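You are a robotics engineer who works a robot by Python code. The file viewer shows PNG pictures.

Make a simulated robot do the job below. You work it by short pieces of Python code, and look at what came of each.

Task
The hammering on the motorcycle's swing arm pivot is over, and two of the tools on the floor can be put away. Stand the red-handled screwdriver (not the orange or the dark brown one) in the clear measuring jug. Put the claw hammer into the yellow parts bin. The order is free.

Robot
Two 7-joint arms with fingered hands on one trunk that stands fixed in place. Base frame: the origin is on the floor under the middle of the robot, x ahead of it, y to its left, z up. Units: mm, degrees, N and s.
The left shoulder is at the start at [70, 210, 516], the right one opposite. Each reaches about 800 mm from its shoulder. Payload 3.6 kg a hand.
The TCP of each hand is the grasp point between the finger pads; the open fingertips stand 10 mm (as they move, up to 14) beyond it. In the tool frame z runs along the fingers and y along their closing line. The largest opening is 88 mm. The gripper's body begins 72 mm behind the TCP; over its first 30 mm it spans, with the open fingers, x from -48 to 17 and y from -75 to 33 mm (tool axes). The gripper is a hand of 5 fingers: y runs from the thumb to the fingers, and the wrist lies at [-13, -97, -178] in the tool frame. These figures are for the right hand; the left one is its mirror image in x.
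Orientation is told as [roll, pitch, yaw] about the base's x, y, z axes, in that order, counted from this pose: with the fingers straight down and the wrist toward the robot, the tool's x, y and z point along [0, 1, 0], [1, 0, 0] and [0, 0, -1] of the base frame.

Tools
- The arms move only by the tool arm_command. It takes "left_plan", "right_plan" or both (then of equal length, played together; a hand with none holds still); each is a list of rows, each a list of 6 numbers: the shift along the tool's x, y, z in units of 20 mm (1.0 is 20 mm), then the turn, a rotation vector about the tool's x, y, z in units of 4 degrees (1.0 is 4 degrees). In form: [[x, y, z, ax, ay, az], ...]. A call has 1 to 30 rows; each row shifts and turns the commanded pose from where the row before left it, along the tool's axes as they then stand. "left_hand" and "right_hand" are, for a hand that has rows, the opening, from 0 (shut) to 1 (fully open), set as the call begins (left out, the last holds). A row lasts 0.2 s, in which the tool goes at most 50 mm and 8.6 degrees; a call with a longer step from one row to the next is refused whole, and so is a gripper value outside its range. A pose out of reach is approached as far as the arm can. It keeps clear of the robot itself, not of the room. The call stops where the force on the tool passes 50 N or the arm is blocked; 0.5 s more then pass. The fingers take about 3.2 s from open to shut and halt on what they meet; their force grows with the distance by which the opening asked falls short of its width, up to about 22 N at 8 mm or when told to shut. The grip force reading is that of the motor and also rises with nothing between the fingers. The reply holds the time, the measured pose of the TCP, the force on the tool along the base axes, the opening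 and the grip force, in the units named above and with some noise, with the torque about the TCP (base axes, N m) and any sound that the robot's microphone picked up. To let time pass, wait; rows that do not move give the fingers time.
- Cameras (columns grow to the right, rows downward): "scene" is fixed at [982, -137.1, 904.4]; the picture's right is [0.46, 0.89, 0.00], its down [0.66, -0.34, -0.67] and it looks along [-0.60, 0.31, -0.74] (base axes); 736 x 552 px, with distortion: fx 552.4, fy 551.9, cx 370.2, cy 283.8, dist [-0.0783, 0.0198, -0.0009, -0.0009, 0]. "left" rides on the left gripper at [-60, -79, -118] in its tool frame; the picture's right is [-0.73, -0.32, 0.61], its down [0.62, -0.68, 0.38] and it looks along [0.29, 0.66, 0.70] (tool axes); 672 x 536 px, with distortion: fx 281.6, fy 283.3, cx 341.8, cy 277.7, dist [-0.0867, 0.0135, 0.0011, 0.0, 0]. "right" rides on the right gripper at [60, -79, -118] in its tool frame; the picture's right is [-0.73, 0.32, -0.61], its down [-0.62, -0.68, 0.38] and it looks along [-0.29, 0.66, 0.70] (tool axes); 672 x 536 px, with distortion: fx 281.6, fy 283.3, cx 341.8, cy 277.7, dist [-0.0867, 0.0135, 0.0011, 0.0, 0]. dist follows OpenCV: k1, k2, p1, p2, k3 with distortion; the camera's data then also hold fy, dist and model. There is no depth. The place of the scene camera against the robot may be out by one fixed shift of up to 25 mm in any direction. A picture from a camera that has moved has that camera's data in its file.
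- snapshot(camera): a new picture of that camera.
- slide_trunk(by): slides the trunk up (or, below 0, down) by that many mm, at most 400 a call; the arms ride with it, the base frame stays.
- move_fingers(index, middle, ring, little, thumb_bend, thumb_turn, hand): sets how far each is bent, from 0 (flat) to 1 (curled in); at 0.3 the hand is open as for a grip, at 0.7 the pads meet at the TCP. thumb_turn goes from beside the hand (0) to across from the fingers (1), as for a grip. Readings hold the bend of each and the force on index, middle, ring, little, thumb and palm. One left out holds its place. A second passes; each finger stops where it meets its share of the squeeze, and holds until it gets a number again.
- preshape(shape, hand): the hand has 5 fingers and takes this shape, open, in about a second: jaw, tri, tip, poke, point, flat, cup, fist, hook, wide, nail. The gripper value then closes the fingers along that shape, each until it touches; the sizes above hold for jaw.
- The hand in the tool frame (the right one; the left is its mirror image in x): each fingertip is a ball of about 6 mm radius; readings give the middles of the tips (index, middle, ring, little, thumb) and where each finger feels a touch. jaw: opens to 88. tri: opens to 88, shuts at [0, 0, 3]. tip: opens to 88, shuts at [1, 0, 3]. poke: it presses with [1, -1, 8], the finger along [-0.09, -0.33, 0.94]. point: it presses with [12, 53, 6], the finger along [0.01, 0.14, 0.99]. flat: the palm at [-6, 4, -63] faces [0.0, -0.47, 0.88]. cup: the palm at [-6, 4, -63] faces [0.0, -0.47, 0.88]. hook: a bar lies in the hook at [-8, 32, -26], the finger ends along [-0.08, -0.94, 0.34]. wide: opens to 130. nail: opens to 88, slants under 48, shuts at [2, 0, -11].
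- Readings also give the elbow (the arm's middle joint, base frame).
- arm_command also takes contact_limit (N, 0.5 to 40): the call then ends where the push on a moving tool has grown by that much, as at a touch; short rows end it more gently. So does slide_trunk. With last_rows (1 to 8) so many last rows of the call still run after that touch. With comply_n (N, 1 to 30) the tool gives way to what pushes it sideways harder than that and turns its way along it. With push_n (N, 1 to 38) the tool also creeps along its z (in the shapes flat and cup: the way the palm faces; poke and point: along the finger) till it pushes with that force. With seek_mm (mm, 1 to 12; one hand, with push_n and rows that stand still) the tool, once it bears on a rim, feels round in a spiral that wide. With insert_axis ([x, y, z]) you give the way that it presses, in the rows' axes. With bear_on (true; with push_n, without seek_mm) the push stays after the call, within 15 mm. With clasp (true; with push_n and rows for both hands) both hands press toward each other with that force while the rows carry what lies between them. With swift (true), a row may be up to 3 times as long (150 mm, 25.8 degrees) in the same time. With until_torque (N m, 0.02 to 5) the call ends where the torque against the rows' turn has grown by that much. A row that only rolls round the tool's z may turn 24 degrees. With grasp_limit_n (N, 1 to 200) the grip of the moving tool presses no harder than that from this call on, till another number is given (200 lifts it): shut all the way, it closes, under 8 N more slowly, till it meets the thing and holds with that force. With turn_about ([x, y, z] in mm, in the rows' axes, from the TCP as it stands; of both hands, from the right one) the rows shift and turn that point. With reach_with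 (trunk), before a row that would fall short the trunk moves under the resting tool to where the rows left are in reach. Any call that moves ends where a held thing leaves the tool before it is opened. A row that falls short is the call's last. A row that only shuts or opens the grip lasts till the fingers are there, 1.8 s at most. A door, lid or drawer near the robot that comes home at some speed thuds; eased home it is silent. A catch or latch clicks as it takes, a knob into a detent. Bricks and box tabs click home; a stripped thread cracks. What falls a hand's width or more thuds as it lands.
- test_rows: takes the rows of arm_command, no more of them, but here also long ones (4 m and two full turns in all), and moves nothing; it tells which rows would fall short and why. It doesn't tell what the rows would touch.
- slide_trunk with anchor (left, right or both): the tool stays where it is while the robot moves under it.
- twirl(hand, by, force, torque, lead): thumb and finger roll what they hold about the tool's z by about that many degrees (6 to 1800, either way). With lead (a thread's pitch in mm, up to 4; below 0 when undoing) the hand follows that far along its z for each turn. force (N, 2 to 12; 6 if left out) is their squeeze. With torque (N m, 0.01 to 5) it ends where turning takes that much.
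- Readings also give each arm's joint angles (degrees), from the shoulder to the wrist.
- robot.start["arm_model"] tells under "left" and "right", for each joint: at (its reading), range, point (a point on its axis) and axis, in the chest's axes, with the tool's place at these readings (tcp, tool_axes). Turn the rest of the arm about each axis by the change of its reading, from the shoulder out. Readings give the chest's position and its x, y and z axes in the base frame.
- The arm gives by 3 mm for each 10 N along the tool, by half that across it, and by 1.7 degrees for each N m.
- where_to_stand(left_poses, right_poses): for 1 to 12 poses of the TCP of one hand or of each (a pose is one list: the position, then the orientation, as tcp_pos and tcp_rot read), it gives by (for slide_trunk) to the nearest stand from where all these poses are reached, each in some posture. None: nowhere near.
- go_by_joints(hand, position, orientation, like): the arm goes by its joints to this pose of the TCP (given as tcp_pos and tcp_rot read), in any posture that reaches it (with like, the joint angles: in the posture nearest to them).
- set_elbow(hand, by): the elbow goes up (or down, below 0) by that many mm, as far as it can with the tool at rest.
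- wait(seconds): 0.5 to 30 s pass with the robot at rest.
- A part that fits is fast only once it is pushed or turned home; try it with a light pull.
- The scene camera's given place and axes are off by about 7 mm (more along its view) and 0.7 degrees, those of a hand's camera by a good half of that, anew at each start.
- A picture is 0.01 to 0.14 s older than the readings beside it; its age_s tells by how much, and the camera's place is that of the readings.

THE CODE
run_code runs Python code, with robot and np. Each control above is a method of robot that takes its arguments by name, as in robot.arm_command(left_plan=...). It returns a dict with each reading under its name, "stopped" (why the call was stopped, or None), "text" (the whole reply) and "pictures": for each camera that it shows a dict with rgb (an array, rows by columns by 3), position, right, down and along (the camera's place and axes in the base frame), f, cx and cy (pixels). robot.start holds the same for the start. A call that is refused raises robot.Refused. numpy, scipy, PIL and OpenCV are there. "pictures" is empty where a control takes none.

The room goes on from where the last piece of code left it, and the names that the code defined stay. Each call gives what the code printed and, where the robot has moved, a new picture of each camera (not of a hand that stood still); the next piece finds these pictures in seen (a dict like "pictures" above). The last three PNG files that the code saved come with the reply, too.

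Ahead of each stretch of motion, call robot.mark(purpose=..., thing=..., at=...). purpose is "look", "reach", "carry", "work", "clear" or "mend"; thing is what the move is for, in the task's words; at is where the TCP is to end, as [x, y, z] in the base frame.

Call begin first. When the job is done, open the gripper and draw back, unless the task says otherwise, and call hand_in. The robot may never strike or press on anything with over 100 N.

Request:
begin()

```text
The code runs in /workdir/runs/start0.
t: 0.0
left_tcp_pos: [311.4, 381.1, 397.6]
left_tcp_rot: [-0.1, 0.1, 0.0]
left_force: [-0.3, 0.9, 0.7]
left_ft_torque: [0.01, -0.03, 0.01]
left_gripper_width: 87.5
left_gripper_force: 0.1
left_shape: jaw
left_bend: [0.3, 0.3, 0.3, 0.3, 0.3, 0.97]
left_finger forces: [0.0, 0.0, 0.1, 0.0, 0.0, 0.0]
left_fingertips: [[-4.3, 48.4, 2.6], [8.4, 50.7, 3.2], [22.5, 49.8, -0.6], [35.8, 48.7, -15.7], [-0.7, -49.8, 1.0]]
left_joint angles: [58.0, 128.3, -54.9, 143.9, 92.0, -45.6, 27.9]
left_elbow: [-68.3, 465.3, 619.1]
right_tcp_pos: [567.3, 26.6, 348.3]
right_tcp_rot: [0.0, -0.1, 0.1]
right_force: [0.5, 0.3, 1.0]
right_ft_torque: [0.0, -0.02, 0.02]
right_gripper_width: 87.9
right_gripper_force: 0.1
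right_shape: jaw
right_bend: [0.3, 0.3, 0.3, 0.3, 0.3, 0.97]
right_finger forces: [0.1, 0.0, 0.1, 0.1, 0.0, 0.1]
right_fingertips: [[5.2, 49.5, 2.1], [-9.3, 50.3, 2.5], [-22.9, 49.9, 0.7], [-36.3, 48.3, -15.6], [0.6, -49.7, 0.9]]
right_joint angles: [110.0, 11.7, -112.9, 91.9, -109.4, 65.4, -92.0]
right_elbow: [361.3, -244.3, 612.4]
trunk travel left (down, up): [-51.0, 889.0]
chest position: [0.7, 1.4, 516.0]
chest axes: [[1.0, 0.0004, -0.0018], [-0.0004, 1.0, -0.0014], [0.0018, 0.0014, 1.0]]
at 0 s; pictures: scene, right, left
```

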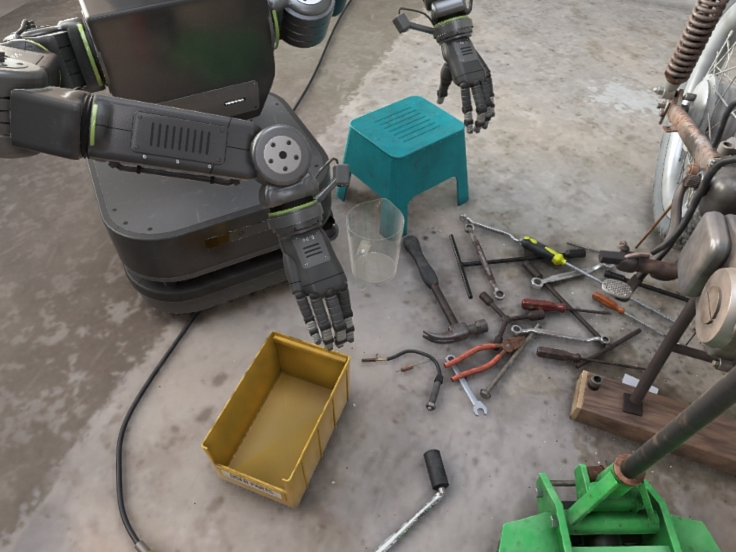

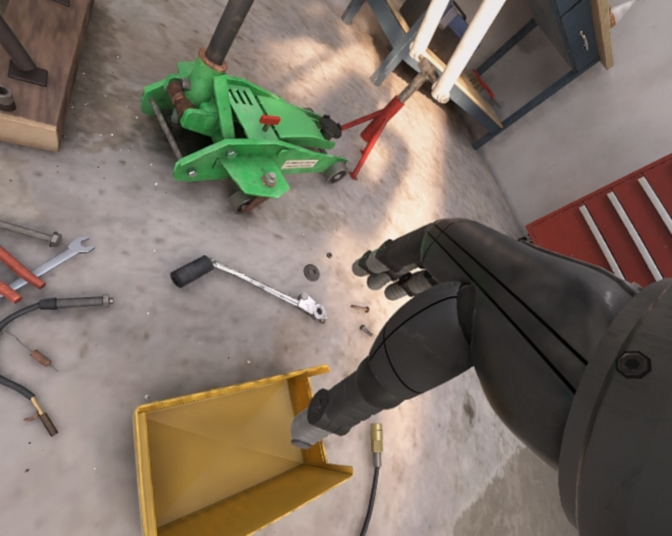

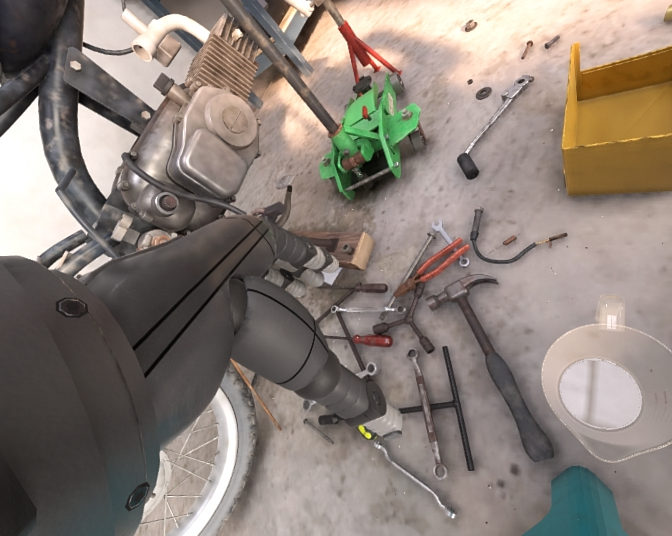

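```python
import numpy as np, cv2
from PIL import Image
from scipy.spatial.transform import Rotation as Rot
S=robot.start
print([k for k in S.keys()])
P0=S['pictures']
for k,p in P0.items():
    print(k,{a:(b if a!='rgb' else b.shape) for a,b in p.items()})
print(S['arm_model'])
def crop(p,box,s,name):
    im=Image.fromarray(np.asarray(p['rgb']).astype(np.uint8)).crop(box)
    im=im.resize((int(im.width*s),int(im.height*s)),Image.LANCZOS); im.save(name)
crop(P0['scene'],(330,180,700,440),3.5,'a.png')
crop(P0['left'],(290,200,672,536),3.2,'b.png')
```

```text
['stopped', 'text', 't', 'left_tcp_pos', 'left_tcp_rot', 'left_force', 'left_ft_torque', 'left_gripper_width', 'left_gripper_force', 'left_shape', 'left_bend', 'left_finger forces', 'left_fingertips', 'left_joint angles', 'left_elbow', 'right_tcp_pos', 'right_tcp_rot', 'right_force', 'right_ft_torque', 'right_gripper_width', 'right_gripper_force', 'right_shape', 'right_bend', 'right_finger forces', 'right_fingertips', 'right_joint angles', 'right_elbow', 'trunk travel left (down, up)', 'chest position', 'chest axes', 'pictures', 'arm_model']
scene {'position': array([ 982. , -137.1,  904.4]), 'right': array([0.456, 0.89 , 0.   ]), 'down': array([ 0.6598, -0.3381, -0.6711]), 'along': array([-0.5972,  0.306 , -0.7414]), 'f': 552.4, 'cx': 370.2, 'cy': 283.8, 'fy': 551.9, 'dist': array([-0.0783,  0.0198, -0.0009, -0.0009,  0.    ]), 'model': 'radial', 'age_s': 0.094, 'rgb': (552, 736, 3)}
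right {'position': array([487.7,  85.9, 466.9]), 'right': array([ 0.3231, -0.7257,  0.6075]), 'down': array([-0.6817, -0.6237, -0.3825]), 'along': array([ 0.6564, -0.2906, -0.6961]), 'f': 281.6, 'cx': 341.8, 'cy': 277.7, 'fy': 283.3, 'dist': array([-0.0867,  0.0135,  0.0011,  0.    ,  0.    ]), 'model': 'radial', 'age_s': 0.115, 'rgb': (536, 672, 3)}
left {'position': array([234. , 321.7, 516.8]), 'right': array([-0.3239, -0.7269, -0.6056]), 'down': array([-0.6821,  0.623 , -0.3829]), 'along': array([ 0.6556,  0.289 , -0.6976]), 'f': 281.6, 'cx': 341.8, 'cy': 277.7, 'fy': 283.3, 'dist': array([-0.0867,  0.0135,  0.0011,  0.    ,  0.    ]), 'model': 'radial', 'age_s': 0.112, 'rgb': (536, 672, 3)}
{'left': {'at': [57.98, 128.3, -54.86, 143.89, 91.95, -45.64, 27.91], 'range': [[-66.0, 170.0], [-23.0, 147.0], [-147.0, 147.0], [2.0, 144.0], [-164.0, 164.0], [-81.0, 81.0], [-172.0, 172.0]], 'point': [[69.1, 141.6, 0.5], [69.1, 209.6, 0.6], [20.7, 281.8, 30.8], [-67.6, 464.9, 105.8], [29.6, 459.1, 98.4], [212.8, 392.7, 63.3], [246.0, 392.8, 19.4]], 'axis': [[0.0, -1.0, -0.0014], [0.5287, -0.0012, 0.8488], [0.5261, -0.7843, -0.3288], [-0.049, 0.358, -0.9324], [-0.9254, 0.335, 0.1772], [-0.3739, -0.8832, -0.2829], [-0.6029, -0.0003, 0.7978]], 'slides': [False, False, False, False, False, False, False], 'tcp': [310.0, 380.2, -114.4], 'tool_axes': [[0.0006, 1.0, 0.0008], [1.0, -0.0006, 0.0014], [0.0014, 0.0008, -1.0]]}, 'right': {'at': [110.0, 11.67, -112.87, 91.88, -109.38, 65.35, -92.03], 'range': [[-66.0, 170.0], [-23.0, 147.0], [-147.0, 147.0], [2.0, 144.0], [-164.0, 164.0], [-81.0, 81.0], [-172.0, 172.0]], 'point': [[69.1, -143.1, 0.1], [69.1, -211.0, 0.0], [153.7, -229.7, 30.9], [360.2, -246.9, 94.4], [413.2, -167.3, 75.0], [468.3, 12.7, 13.5], [501.5, 12.8, -30.3]], 'axis':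 [[0.0, -1.0, -0.0014], [0.3437, 0.0013, -0.9391], [0.9197, -0.2028, 0.3363], [-0.2428, 0.3794, 0.8928], [0.2783, 0.9089, -0.3106], [-0.7961, 0.0374, -0.6041], [0.6045, 0.0016, -0.7966]], 'slides': [False, False, False, False, False, False, False], 'tcp': [565.8, 25.7, -164.0], 'tool_axes': [[0.0005, 1.0, 0.0024], [1.0, -0.0005, 0.0034], [0.0034, 0.0024, -1.0]]}}
at 0 s; pictures: a.png, b.png
```

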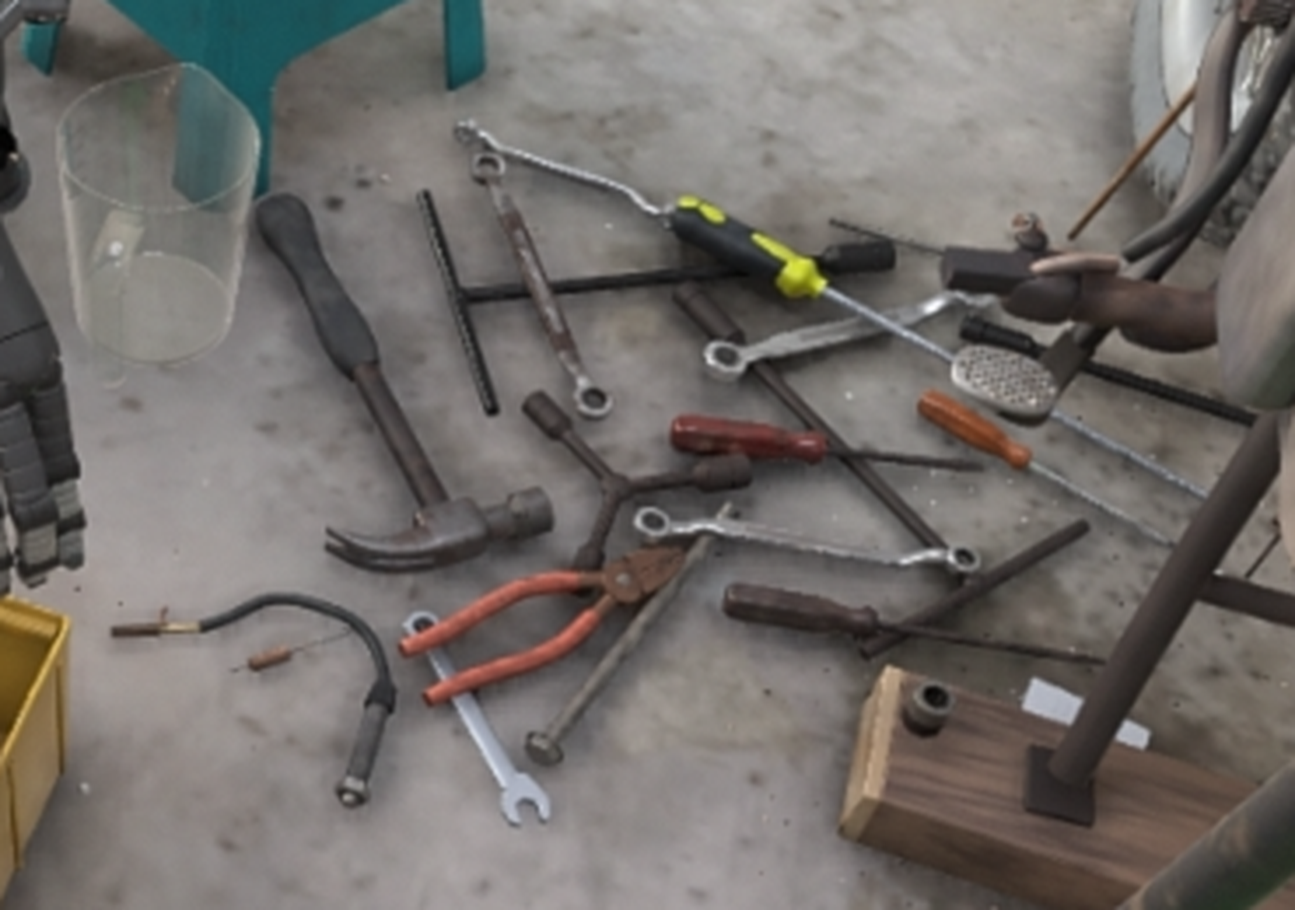

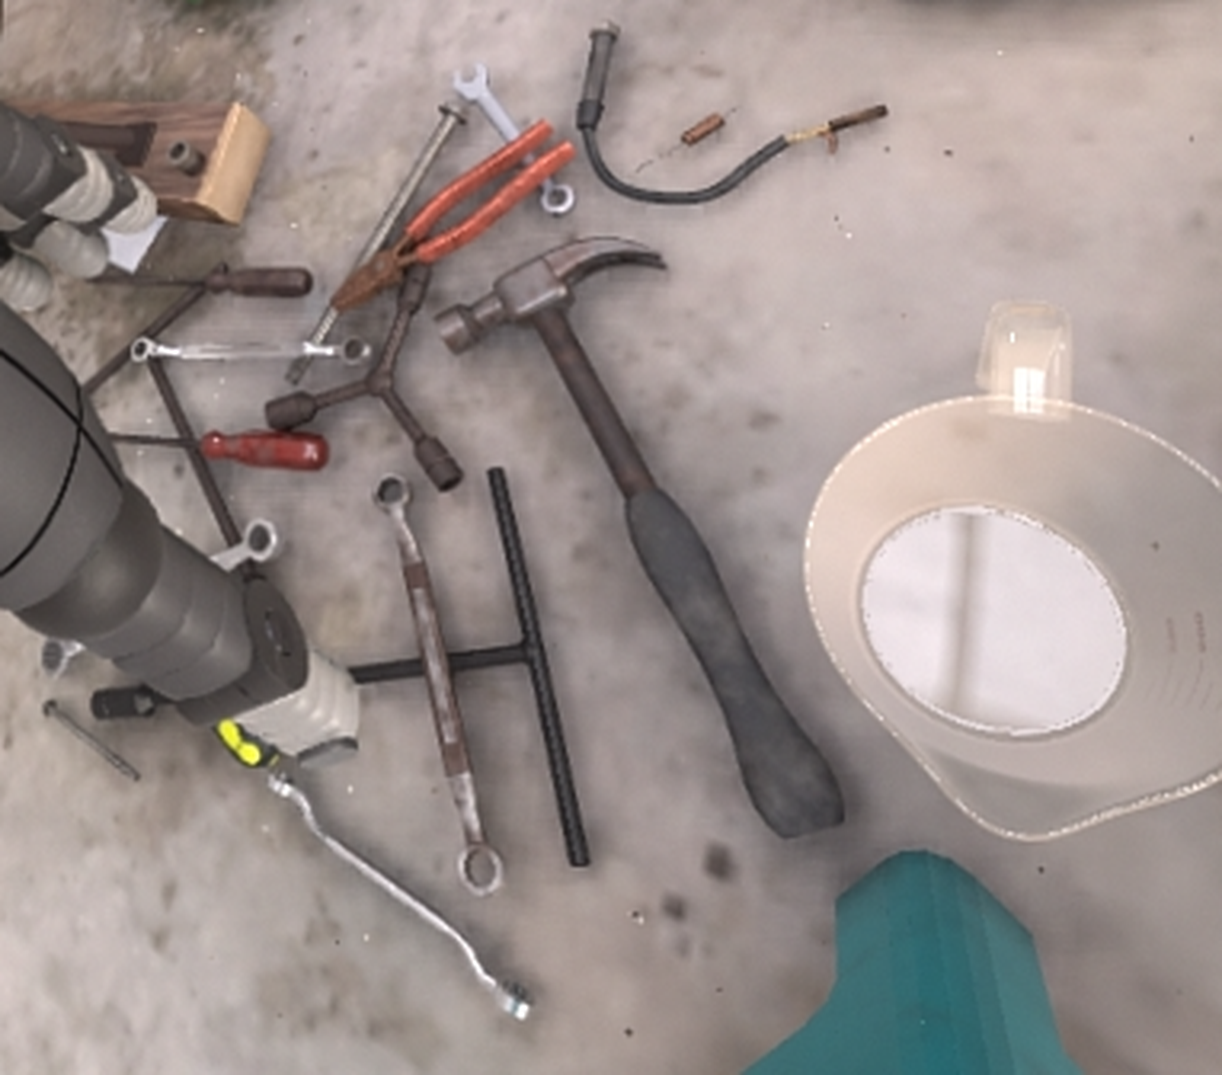

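```python
def Kof(p): return np.array([[p['f'],0,p['cx']],[0,p['fy'],p['cy']],[0,0,1.]])
def Rof(p): return np.array([p['right'],p['down'],p['along']]).T
def ray(p,uv):
    n=cv2.undistortPointsIter(np.array([[uv]],float),Kof(p),np.array(p['dist'],float),None,None,(3,100,1e-9))[0,0]
    d=Rof(p)@np.array([n[0],n[1],1.]); return np.array(p['position'],float),d/np.linalg.norm(d)
def onz(p,uv,z=0):
    o,d=ray(p,uv); return o+d*(z-o[2])/d[2]
def proj(p,X):
    X=np.atleast_2d(np.array(X,float)); Xc=(X-p['position'])@Rof(p)
    uv,_=cv2.projectPoints(Xc,np.zeros(3),np.zeros(3),Kof(p),np.array(p['dist'],float)); return uv[:,0]
def tri(*obs):
    A=np.zeros((3,3));b=np.zeros(3);rs=[]
    for p,uv in obs:
        o,d=ray(p,uv);M=np.eye(3)-np.outer(d,d);A+=M;b+=M@o;rs.append((o,M))
    X=np.linalg.solve(A,b); return X,[round(float(np.linalg.norm(M@(X-o))),1) for o,M in rs]
np.set_printoptions(precision=1,suppress=True)
sc,lf,rt=P0['scene'],P0['left'],P0['right']
A=lambda x,y:(330+x/3.5-0.5,180+y/3.5-0.5)
B=lambda x,y:(290+x/3.2-0.5,200+y/3.2-0.5)
pts={'sd_butt':(A(672,432),B(328,452)),'sd_neck':(A(826,448),B(203,445)),'ring1':(A(594,398),B(392,491)),'ring2':(A(488,165),B(479,868)),
'Tend1':(A(492,411),B(496,470)),'Tend2':(A(424,192),B(579,864)),'ringA':(A(653,522),B(354,350)),'ringB':(A(963,558),B(142,349)),'Yc':(A(617,488),B(378,384)),
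'ham_butt':(A(276,200),B(812,828)),'ham_grip_end':(A(362,368),B(642,495)),'ham_headc':(A(450,522),B(530,288)),'claw':(A(327,535),B(665,260)),'face':(A(548,508),B(443,334)),
'ringC':(A(722,357),B(260,538)),'brown butt':(A(725,602),B(312,283)),'cable end':(A(112,631),B(886,111)),'plug':(A(352,795),B(604,32)),'spout':(A(190,65),B(1025,838)),'wr open':(A(526,805),B(471,80))}
for k,(a,b) in pts.items():
    X,r=tri((sc,a),(lf,b)); print(k,X,r,'| sc z8',onz(sc,a,8)[:2],'lf z8',onz(lf,b,8)[:2])
crop(sc,(180,300,400,530),4.5,'a.png')
crop(rt,(0,200,400,536),3,'b.png')
crop(lf,(500,20,672,220),5,'c.png')
```

```text
sd_butt [472.6 479.6  35.2] [3.0, 3.0] | sc z8 [456.5 495.3] lf z8 [487.7 491.7]
sd_neck [526.4 551.9  39.1] [3.8, 3.8] | sc z8 [510.3 571.8] lf z8 [547.6 571.3]
ring1 [429.5 455.5  35.1] [4.3, 4.3] | sc z8 [411.9 469. ] lf z8 [442.7 467.4]
ring2 [251.2 495.5  63.6] [5.1, 5.1] | sc z8 [202.7 531.2] lf z8 [255.3 522.6]
Tend1 [407.3 399.2  30. ] [5.7, 5.7] | sc z8 [391.8 406.5] lf z8 [418.  408.3]
Tend2 [235.6 460.   41.5] [6.0, 6.0] | sc z8 [205.7 476.5] lf z8 [238.2 476. ]
ringA [519.5 433.2  30.5] [4.7, 4.7] | sc z8 [507.  442.6] lf z8 [535.3 443.1]
ringB [624.5 569.2  36.7] [3.0, 3.0] | sc z8 [612.8 588.7] lf z8 [649.9 587.5]
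Yc [490.1 430.4  31. ] [5.6, 5.6] | sc z8 [476.5 438.9] lf z8 [505.3 441.1]
ham_butt [209.1 365.1  50.8] [8.1, 8.1] | sc z8 [166.8 382.5] lf z8 [211.  376.9]
ham_grip_end [352.  343.   41.7] [7.8, 7.8] | sc z8 [324.8 353.9] lf z8 [364.4 352. ]
ham_headc [474.5 324.8  42.8] [6.8, 6.8] | sc z8 [452.1 336.3] lf z8 [495.9 331.5]
claw [445.5 262.1  33.3] [6.5, 6.5] | sc z8 [427.2 267.5] lf z8 [460.1 264.9]
face [487.7 381.1  37.6] [4.9, 4.9] | sc z8 [469.9 393.5] lf z8 [506.2 389.6]
ringC [446.1 536.1  48.4] [4.4, 4.4] | sc z8 [421.1 562.3] lf z8 [466.6 559.7]
brown butt [581.8 435.8  27.7] [3.7, 3.7] | sc z8 [572.4 444.3] lf z8 [598.1 444.1]
cable end [443.1 129.5  21. ] [8.3, 8.3] | sc z8 [430.2 126.6] lf z8 [452.8 131.9]
plug [590.7 192.3  25.2] [7.2, 7.2] | sc z8 [580.1 192. ] lf z8 [607.3 194. ]
spout [191.  308.3 168.5] [7.3, 7.3] | sc z8 [ 13.  398.4] lf z8 [177. 311.]
wr open [633.7 270.1  20. ] [5.9, 5.9] | sc z8 [627.2 269.7] lf z8 [647. 274.]
at 0 s; pictures: a.png, b.png, c.png
```

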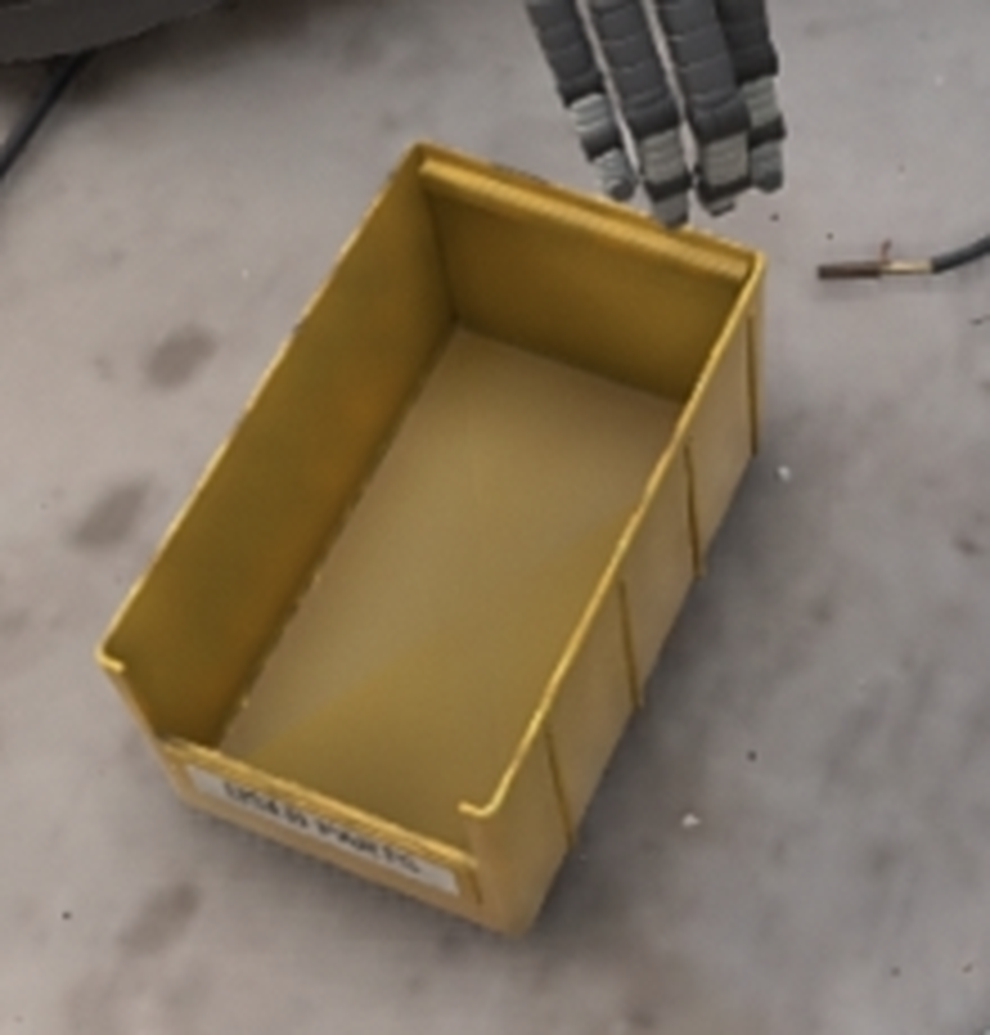

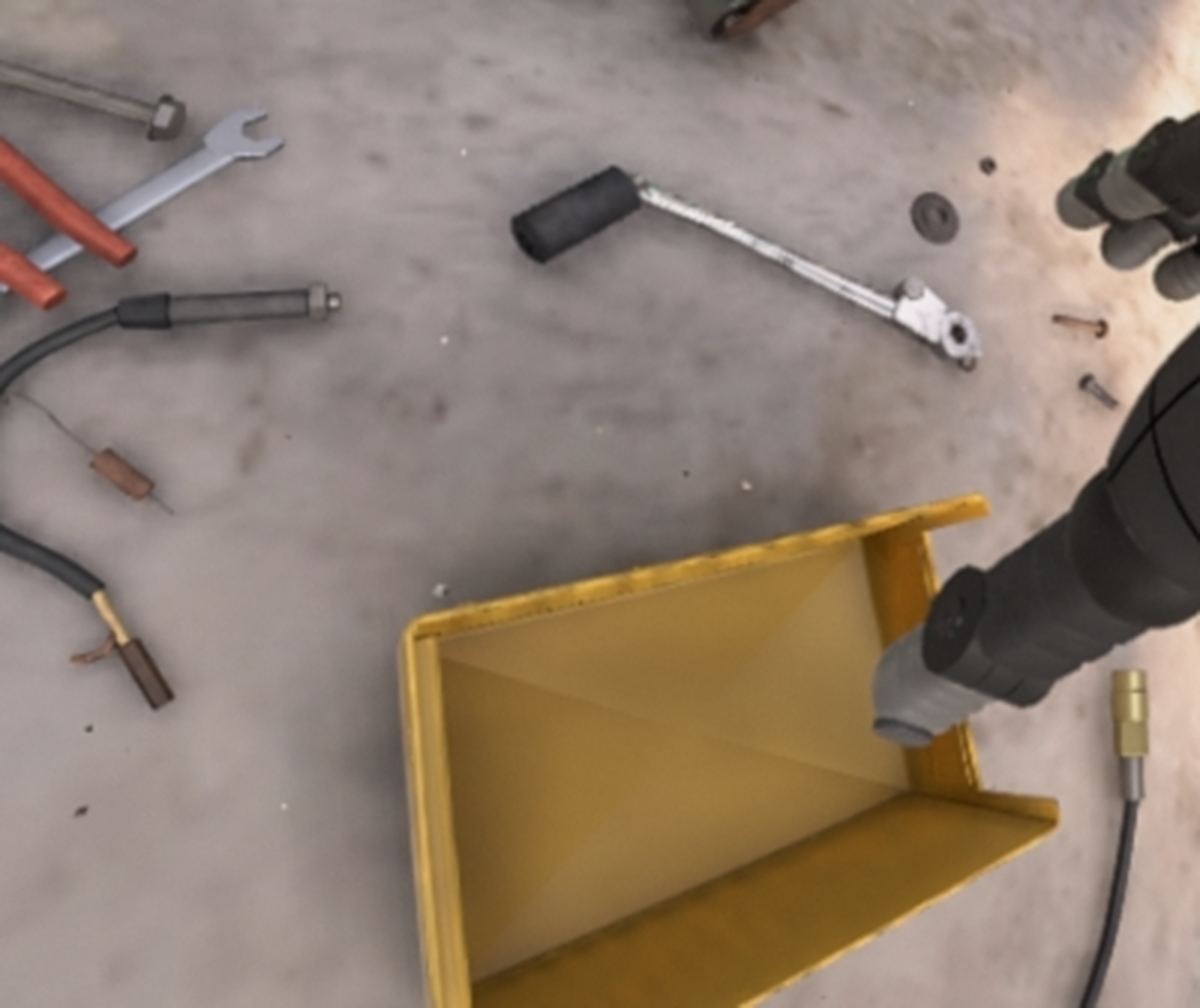

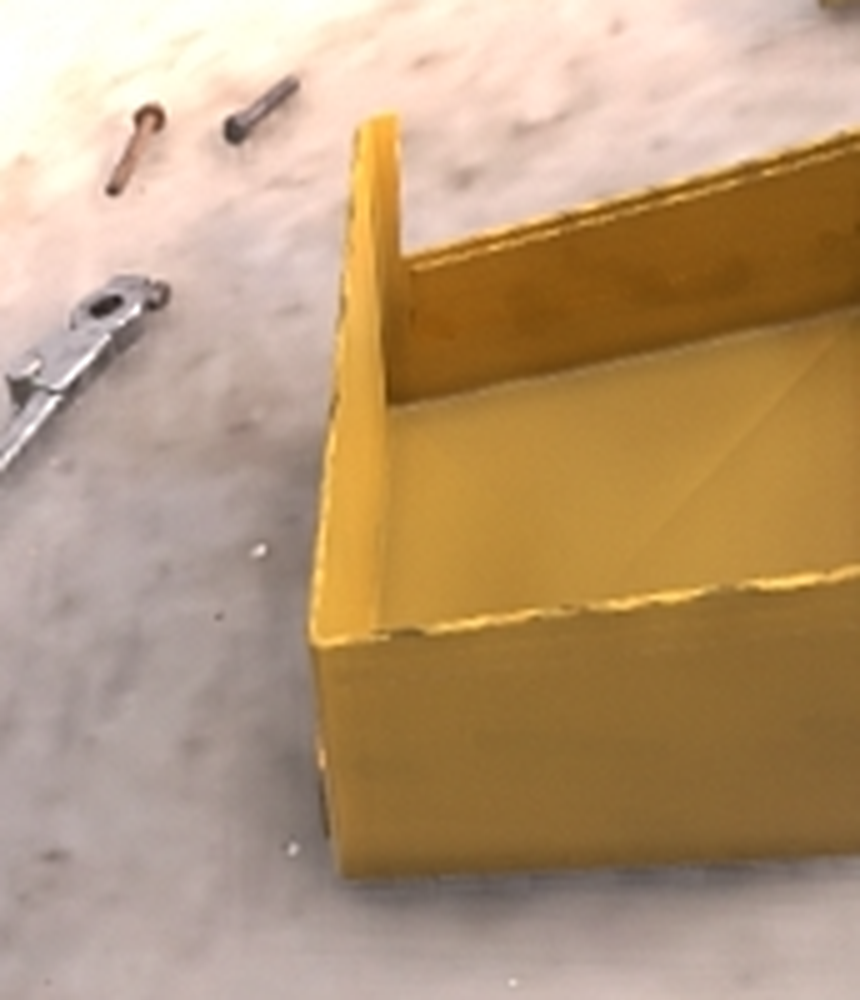

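```python
from scipy.optimize import least_squares
A2=lambda x,y:(180+x/4.5-0.5,300+y/4.5-0.5)
R2=lambda x,y:(x/3-0.5,200+y/3-0.5)
L2=lambda x,y:(500+x/5-0.5,20+y/5-0.5)
# name: (z prior, sigma, {cam:uv})
OB={
'sp1':(1.5,1,{'sc':A2(784,471),'rt':R2(441,590),'lf':L2(292,849)}),
'sp2':(1.5,1,{'sc':A2(690,820),'rt':R2(746,485),'lf':L2(259,550)}),
'dk':(1,1,{'sc':A2(752,756),'rt':R2(686,473),'lf':L2(219,616)}),
'dk1':(1,1,{'sc':A2(774,217),'rt':R2(82,810),'lf':B(948,152)}),
'dk2':(1,1,{'sc':A2(830,236),'rt':R2(89,728),'lf':B(887,148)}),
'w3':(1,1,{'rt':R2(284,806),'lf':L2(513,982)}),
'cable':(4,3,{'sc':A(112,631),'rt':R2(165,703),'lf':B(886,111)}),
'plug':(7,3,{'sc':A(352,795),'rt':R2(326,301),'lf':B(604,32)}),
'res':(5,3,{'sc':A(269,659),'rt':R2(122,474),'lf':B(703,129)}),
'bolt':(9,3,{'sc':A(544,747),'rt':R2(167,118),'lf':B(452,115)}),
'stain':(0,.5,{'sc':A(334,204),'lf':B(718,862)}),
'stain2':(0,.5,{'sc':A(364,183),'lf':B(674,907)}),
'w4':(1.5,1,{'sc':A(385,177),'lf':B(636,914)}),
'binA':(120,100,{'sc':A2(762,254),'rt':R2(407,628),'lf':L2(314,641)}),
'binB':(120,100,{'sc':A2(492,808),'rt':R2(980,496),'lf':L2(361,122)}),
}
for k,z,s in [('sd_butt',12,5),('sd_neck',14,5),('ring1',8,6),('ring2',20,20),('Tend1',5,3),('Tend2',5,3),('ringA',8,6),('ringB',15,10),('Yc',9,4),('ringC',20,10),('brown butt',11,4),('spout',150,100)]:
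    OB[k]=(z,s,{'sc':pts[k][0],'lf':pts[k][1]})
CAMS={'sc':(sc,'scene'),'lf':(lf,'left'),'rt':(rt,'right')}
def corr(p,c):
    R=Rof(p); U,_,Vt=np.linalg.svd(R); R=U@Vt
    q=dict(p); q['position']=np.array(p['position'])+R@c[:3]
    R2_=R@Rot.from_rotvec(np.radians(c[3:])).as_matrix()
    q['right'],q['down'],q['along']=R2_.T; return q
def bundle(OB,CAMS,verbose=True):
    names=list(OB); idx={'scene':0,'left':1,'right':2}
    X0=[]
    for n in names:
        o=OB[n][2]; X0.append(tri(*[(CAMS[c][0],uv) for c,uv in o.items()])[0] if OB[n][1]>15 else onz(CAMS[list(o)[-1]][0],o[list(o)[-1]],OB[n][0]))
    def f(x):
        C=x[:18].reshape(3,6);X=x[18:].reshape(-1,3);r=[]
        r+=list(C[0,:3]/13)+list(C[0,3:]/0.45)
        for i in(1,2): r+=list(C[i,:3]/2.5)+list(C[i,3:]/0.28)
        cc={k:corr(p,C[idx[t]]) for k,(p,t) in CAMS.items()}
        PR={k:proj(cc[k],X) for k in cc}
        for i,n in enumerate(names):
            z,s,o=OB[n]; r.append((X[i,2]-z)/s)
            for c,uv in o.items(): r+=list((PR[c][i]-uv)/0.6)
        return np.array(r)
    s=least_squares(f,np.r_[np.zeros(18),np.ravel(X0)],loss='soft_l1',f_scale=1.5)
    C=s.x[:18].reshape(3,6);X=s.x[18:].reshape(-1,3)
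    cc={k:corr(p,C[idx[t]]) for k,(p,t) in CAMS.items()}
    if verbose:
        print(np.round(C,2).tolist(),s.cost)
        for i,n in enumerate(names): print(n,X[i],{c:round(float(np.linalg.norm(proj(cc[c],X[i])[0]-uv)),1) for c,uv in OB[n][2].items()})
    return dict(scene=C[0],left=C[1],right=C[2]),cc,dict(zip(names,X))
CAL,cc,XX=bundle(OB,CAMS)
R0=np.array([[0,1,0],[1,0,0],[0,0,-1.]]).T
def Rtool(rpy): return Rot.from_euler('xyz',rpy,degrees=True).as_matrix()@R0
def rpy_of(R): return Rot.from_matrix(R@R0.T).as_euler('xyz',degrees=True)
def tips(r,h): return np.array(r[h+'_tcp_pos'])+np.array(r[h+'_fingertips'])@Rtool(r[h+'_tcp_rot']).T
def show(p,box,s,name,P=None,lines=None):
    im=Image.fromarray(np.asarray(p['rgb']).astype(np.uint8)).crop(box)
    im=np.array(im.resize((int(im.width*s),int(im.height*s)),Image.LANCZOS))
    T=lambda uv:(int((uv[0]+.5-box[0])*s),int((uv[1]+.5-box[1])*s))
    if P is not None:
        for uv in proj(p,P): cv2.circle(im,T(uv),4,(0,255,0),1)
    for L in (lines or []):
        u=proj(p,L)
        for a,b in zip(u[:-1],u[1:]): cv2.line(im,T(a),T(b),(0,255,255),1)
    Image.fromarray(im).save(name)
show(cc['sc'],(280,40,520,370),3.5,'a.png',np.r_[tips(S,'left'),tips(S,'right')])
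show(cc['lf'],(240,200,440,460),4,'b.png',tips(S,'left'))
show(cc['rt'],(260,220,460,470),4,'c.png',tips(S,'right'))
```

```text
[[3.56, 1.24, -3.05, -0.81, 0.48, -0.04], [1.44, 0.95, -0.87, -0.13, 0.1, 0.02], [-0.07, -1.36, 0.96, -0.1, 0.11, -0.05]] 13.8177989930532
sp1 [530.6  73.6   1.3] {'sc': 0.2, 'rt': 0.3, 'lf': 0.5}
sp2 [646.  -21.6   1.5] {'sc': 0.2, 'rt': 0.4, 'lf': 0.2}
dk [633.7   9.7   1. ] {'sc': 0.1, 'rt': 0.3, 'lf': 0.2}
dk1 [415.1 126.6   0.9] {'sc': 0.3, 'rt': 0.2, 'lf': 0.3}
dk2 [435.5 143.7   1. ] {'sc': 0.2, 'rt': 0.1, 'lf': 0.2}
w3 [440.1  71.7   1. ] {'rt': 0.1, 'lf': 0.1}
cable [451.6 129.6   3.2] {'sc': 0.3, 'rt': 0.2, 'lf': 0.2}
plug [603.1 193.5   8.4] {'sc': 0.4, 'rt': 0.3, 'lf': 0.3}
res [507.4 198.8   4.8] {'sc': 0.5, 'rt': 0.3, 'lf': 0.2}
bolt [627.1 297.8  11. ] {'sc': 0.4, 'rt': 0.3, 'lf': 0.4}
stain [211.8 419.6  -0. ] {'sc': 0.2, 'lf': 0.1}
stain2 [204.  447.7   0. ] {'sc': 0.2, 'lf': 0.1}
w4 [207.7 463.9   1.7] {'sc': 0.6, 'lf': 0.3}
binA [506.4  78.5 125.3] {'sc': 0.3, 'rt': 0.6, 'lf': 0.6}
binB [660.4 -92.7 126.8] {'sc': 0.1, 'rt': 0.3, 'lf': 0.3}
sd_butt [483.2 491.   10.7] {'sc': 0.7, 'lf': 0.7}
sd_neck [538.8 565.8  14.9] {'sc': 0.2, 'lf': 0.3}
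ring1 [438.7 466.6   9.2] {'sc': 0.3, 'lf': 0.3}
ring2 [251.2 513.2  28.8] {'sc': 0.1, 'lf': 0.0}
Tend1 [415.7 408.    4.7] {'sc': 0.1, 'lf': 0.1}
Tend2 [235.  475.6   5.9] {'sc': 0.1, 'lf': 0.1}
ringA [531.4 442.3   8. ] {'sc': 0.1, 'lf': 0.1}
ringB [639.4 582.4  15.2] {'sc': 0.0, 'lf': 0.1}
Yc [501.2 439.5   7.9] {'sc': 0.3, 'lf': 0.3}
ringC [456.  550.9  22. ] {'sc': 0.4, 'lf': 0.4}
brown butt [595.2 444.2   7.3] {'sc': 0.4, 'lf': 0.6}
spout [189.7 313.3 144.6] {'sc': 1.3, 'lf': 0.3}
at 0 s; pictures: a.png, b.png, c.png
```

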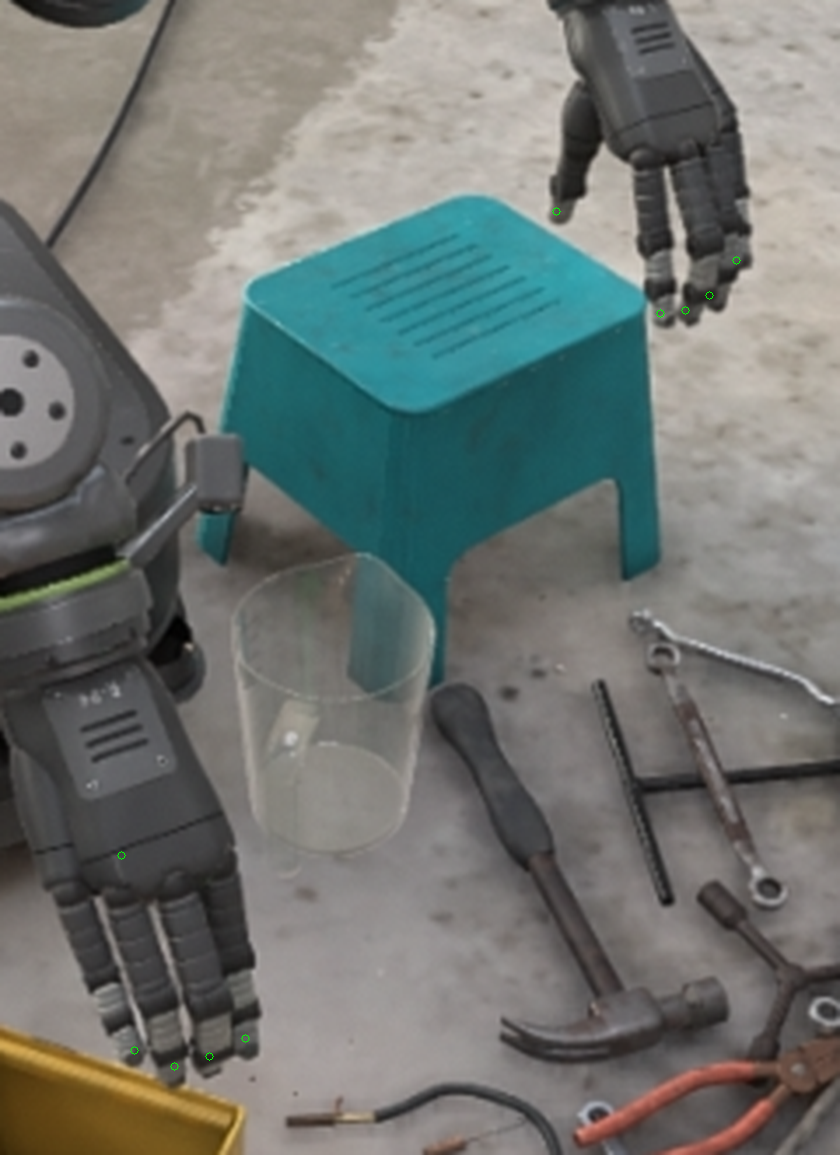

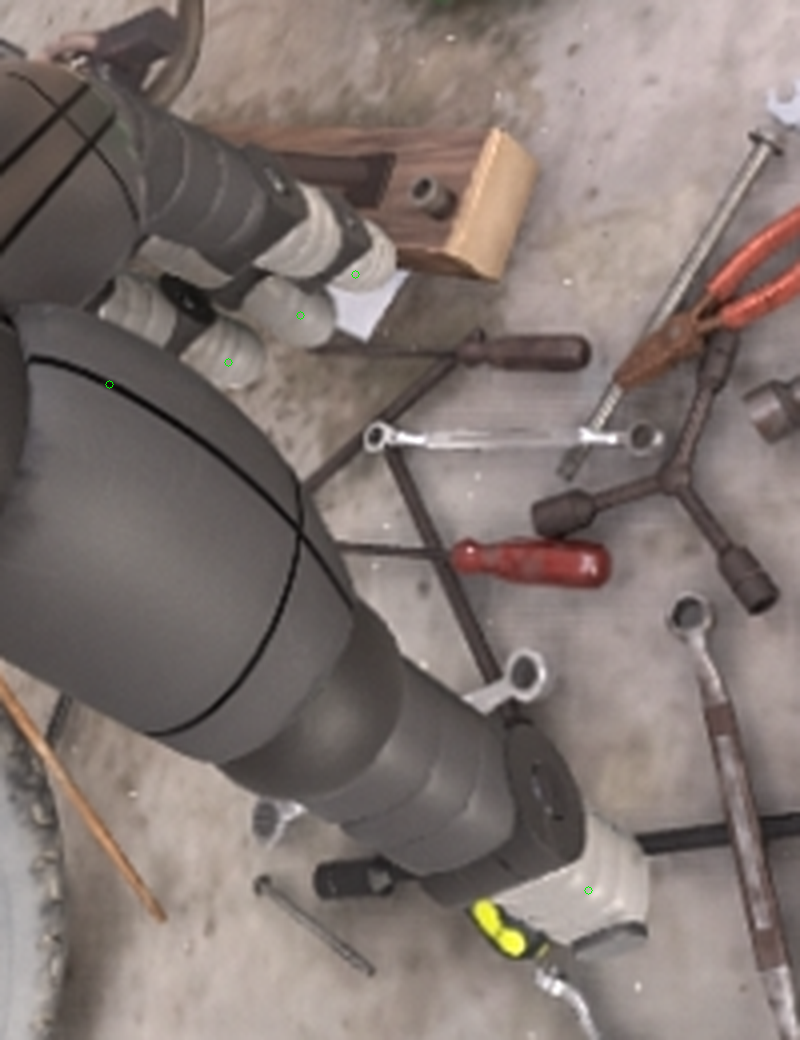

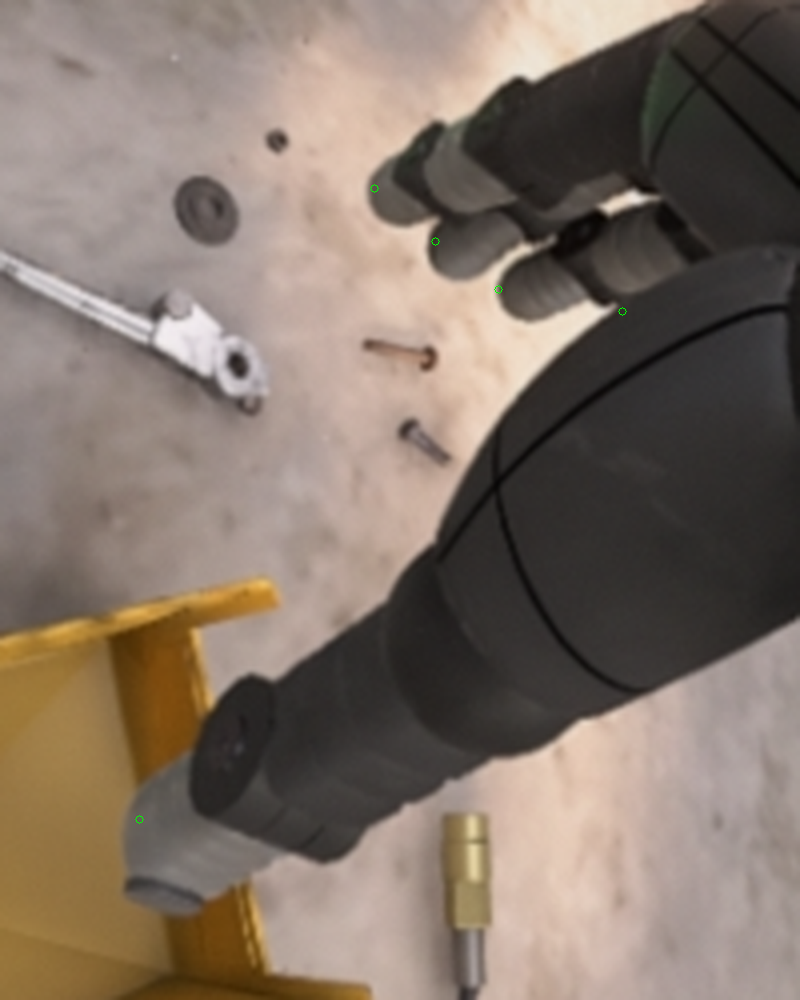

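```python
Bb=lambda x,y:(240+x/4-0.5,200+y/4-0.5)
Cc=lambda x,y:(260+x/4-0.5,220+y/4-0.5)
A3=lambda x,y:(280+x/3.5-0.5,40+y/3.5-0.5)
FIX=[]
tl,tr=tips(S,'left'),tips(S,'right')
for i,uv in enumerate([Bb(371,267),Bb(310,323),Bb(238,364)]): FIX.append(('lf',tl[i],uv,2.0))
for i,uv in enumerate([Cc(394,200),Cc(455,254),Cc(524,296)]): FIX.append(('rt',tr[i],uv,2.0))
for i,uv in enumerate([A3(247,1046),A3(209,1061),A3(172,1071),A3(131,1052)]): FIX.append(('sc',tr[i],uv,1.5))
for i,uv in enumerate([A3(665,314),A3(689,312),A3(715,299),A3(740,262)]): FIX.append(('sc',tl[i],uv,1.5))
def bundle(OB,CAMS,verbose=True):
    names=list(OB); idx={'scene':0,'left':1,'right':2}
    X0=[]
    for n in names:
        o=OB[n][2]; X0.append(tri(*[(CAMS[c][0],uv) for c,uv in o.items()])[0] if OB[n][1]>15 else onz(CAMS[list(o)[-1]][0],o[list(o)[-1]],OB[n][0]))
    def f(x):
        C=x[:18].reshape(3,6);X=x[18:].reshape(-1,3);r=[]
        r+=list(C[0,:3]/13)+list(C[0,3:]/0.5)
        for i in(1,2): r+=list(C[i,:3]/3)+list(C[i,3:]/0.3)
        cc={k:corr(p,C[idx[t]]) for k,(p,t) in CAMS.items()}
        PR={k:proj(cc[k],X) for k in cc}
        for i,n in enumerate(names):
            z,s,o=OB[n]; r.append((X[i,2]-z)/s)
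            for c,uv in o.items(): r+=list((PR[c][i]-uv)/0.5)
        for c,Xf,uv,s in FIX: r+=list((proj(cc[c],Xf)[0]-uv)/s)
        return np.array(r)
    s=least_squares(f,np.r_[np.zeros(18),np.ravel(X0)],loss='soft_l1',f_scale=1.5)
    C=s.x[:18].reshape(3,6);X=s.x[18:].reshape(-1,3)
    cc={k:corr(p,C[idx[t]]) for k,(p,t) in CAMS.items()}
    if verbose:
        print(np.round(C,2).tolist(),s.cost)
        for i,n in enumerate(names): print(n,X[i],{c:round(float(np.linalg.norm(proj(cc[c],X[i])[0]-uv)),1) for c,uv in OB[n][2].items()})
    return dict(scene=C[0],left=C[1],right=C[2]),cc,dict(zip(names,X))
CAL,cc,XX=bundle(OB,CAMS)
s_,l_,r_=cc['sc'],cc['lf'],cc['rt']
for k in ['ham_butt','ham_grip_end','ham_headc','claw','face']:
    print(k,*tri((s_,pts[k][0]),(l_,pts[k][1])),onz(l_,pts[k][1],14),onz(s_,pts[k][0],14))
print('bin top',[onz(s_,A2(*u),126) for u in [(762,254),(492,808),(102,657),(417,146)]])
print('bin floor',[onz(s_,A2(*u),3) for u in [(457,325),(522,936),(185,800)]],[onz(r_,R2(*u),3) for u in[(862,541),(910,790),(470,985)]], onz(l_,L2(388,405),3),onz(l_,L2(340,880),0))
print('bin front lip',tri((s_,A2(470,858)),(r_,R2(925,530)),(l_,L2(405,258))), tri((s_,A2(165,742)),(r_,R2(980,790))))
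print('sd tip',onz(s_,A(982,466),20))
def ortho(p,z,x0,x1,y0,y1,s=2):
    xs=np.arange(x1,x0,-1/s);ys=np.arange(y1,y0,-1/s)
    Xg,Yg=np.meshgrid(xs,ys,indexing='ij');P=np.c_[Xg.ravel(),Yg.ravel(),np.full(Xg.size,z)]
    Xc=(P-p['position'])@Rof(p);n=Xc[:,:2]/Xc[:,2:];r2=(n**2).sum(1);k1,k2,p1,p2,_=p['dist']
    f=1+k1*r2+k2*r2**2;x,y=n.T
    u=(x*f+2*p1*x*y+p2*(r2+2*x*x))*p['f']+p['cx'];v=(y*f+p1*(r2+2*y*y)+2*p2*x*y)*p['fy']+p['cy']
    u[Xc[:,2]<=0]=-10
    im=cv2.remap(np.asarray(p['rgb']).astype(np.uint8),u.reshape(Xg.shape).astype(np.float32),v.reshape(Xg.shape).astype(np.float32),cv2.INTER_CUBIC)
    g=50 if s<4 else 20
    for x in range(int(np.ceil(x0/g))*g,x1,g):
        r=int((x1-x)*s);cv2.putText(im,str(x),(0,r),0,.4,(0,0,255))
        for y in range(int(np.ceil(y0/g))*g,y1,g):
            c=int((y1-y)*s);cv2.drawMarker(im,(c,r),(0,0,255),0,6)
    for y in range(int(np.ceil(y0/g))*g,y1,g): cv2.putText(im,str(y),(int((y1-y)*s)-10,12),0,.4,(0,0,255))
    return im
Image.fromarray(ortho(l_,13,150,700,180,720)).save('a.png')
Image.fromarray(ortho(s_,13,150,700,180,800)).save('b.png')
crop(sc,(540,130,736,430),4,'c.png')
```

```text
[[0.84, 0.06, 1.73, -0.83, 0.72, -0.31], [0.07, 0.61, -0.65, -0.35, 0.07, 0.1], [-2.85, -2.83, 1.05, -0.12, 0.02, -0.13]] 22.288905105846865
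sp1 [529.9  76.6   1.3] {'sc': 0.3, 'rt': 0.3, 'lf': 0.5}
sp2 [645.  -18.1   1.5] {'sc': 0.2, 'rt': 0.3, 'lf': 0.2}
dk [632.8  13.1   1. ] {'sc': 0.1, 'rt': 0.3, 'lf': 0.2}
dk1 [414.6 129.3   0.9] {'sc': 0.3, 'rt': 0.2, 'lf': 0.2}
dk2 [435.  146.4   1.1] {'sc': 0.2, 'rt': 0.1, 'lf': 0.2}
w3 [439.6  74.5   1. ] {'rt': 0.1, 'lf': 0.1}
cable [451.1 132.4   3.3] {'sc': 0.3, 'rt': 0.2, 'lf': 0.2}
plug [602.  196.2   8.8] {'sc': 0.4, 'rt': 0.4, 'lf': 0.4}
res [506.6 201.4   5.1] {'sc': 0.4, 'rt': 0.2, 'lf': 0.2}
bolt [625.7 300.3  11.5] {'sc': 0.5, 'rt': 0.4, 'lf': 0.5}
stain [211.  421.9  -0. ] {'sc': 0.2, 'lf': 0.1}
stain2 [203.1 450.1   0. ] {'sc': 0.1, 'lf': 0.0}
w4 [206.8 466.3   1.7] {'sc': 0.6, 'lf': 0.3}
binA [505.8  81.3 125.4] {'sc': 0.3, 'rt': 0.4, 'lf': 0.6}
binB [659.6 -89.2 126.4] {'sc': 0.2, 'rt': 0.4, 'lf': 0.2}
sd_butt [482.  493.3  11.9] {'sc': 0.7, 'lf': 0.7}
sd_neck [537.2 568.   16.4] {'sc': 0.2, 'lf': 0.2}
ring1 [437.6 468.8  10.2] {'sc': 0.3, 'lf': 0.2}
ring2 [250.3 515.5  29.3] {'sc': 0.2, 'lf': 0.1}
Tend1 [414.8 410.4   5.3] {'sc': 0.0, 'lf': 0.0}
Tend2 [234.1 478.    6.1] {'sc': 0.1, 'lf': 0.0}
ringA [530.  444.6   9.1] {'sc': 0.1, 'lf': 0.1}
ringB [637.4 584.7  16.8] {'sc': 0.1, 'lf': 0.2}
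Yc [500.  441.9   8.8] {'sc': 0.3, 'lf': 0.3}
ringC [454.6 553.   23.4] {'sc': 0.5, 'lf': 0.5}
brown butt [593.7 446.8   8.3] {'sc': 0.4, 'lf': 0.6}
spout [189.2 315.  143.9] {'sc': 1.2, 'lf': 0.2}
ham_butt [207.6 376.9  19.5] [0.0, 0.0] [207.4 377.6  14. ] [202.8 380.1  14. ]
ham_grip_end [357.7 352.2  17. ] [0.9, 0.9] [358.9 353.2  14. ] [355.3 353.   14. ]
ham_headc [483.8 332.4  22.5] [0.6, 0.6] [488.4 333.2  14. ] [478.8 336.4  14. ]
claw [453.9 268.   13.4] [0.7, 0.7] [453.3 267.5  14. ] [454.5 268.4  14. ]
face [497.5 390.7  16.5] [0.7, 0.7] [498.4 390.4  14. ] [496.3 392.9  14. ]
bin top [array([506.7,  80.8, 126. ]), array([659.3, -89.5, 126. ]), array([ 553.1, -186.4,  126. ]), array([401.8, -16.4, 126. ])]
bin floor [array([405.9, -16. ,   3. ]), array([657.3, -90.6,   3. ]), array([ 554.6, -183.2,    3. ])] [array([654.7, -93. ,   3. ]), array([ 554.1, -182.2,    3. ]), array([413.7, -24.8,   3. ])] [658.1 -94.    3. ] [507.8  76.5   0. ]
bin front lip (array([651.4, -97.2,  70.4]), [3.0, 2.8, 1.0]) (array([ 560.5, -180.6,   67.1]), [1.4, 1.4])
sd tip [593.  640.4  20. ]
at 0 s; pictures: a.png, b.png, c.png
```

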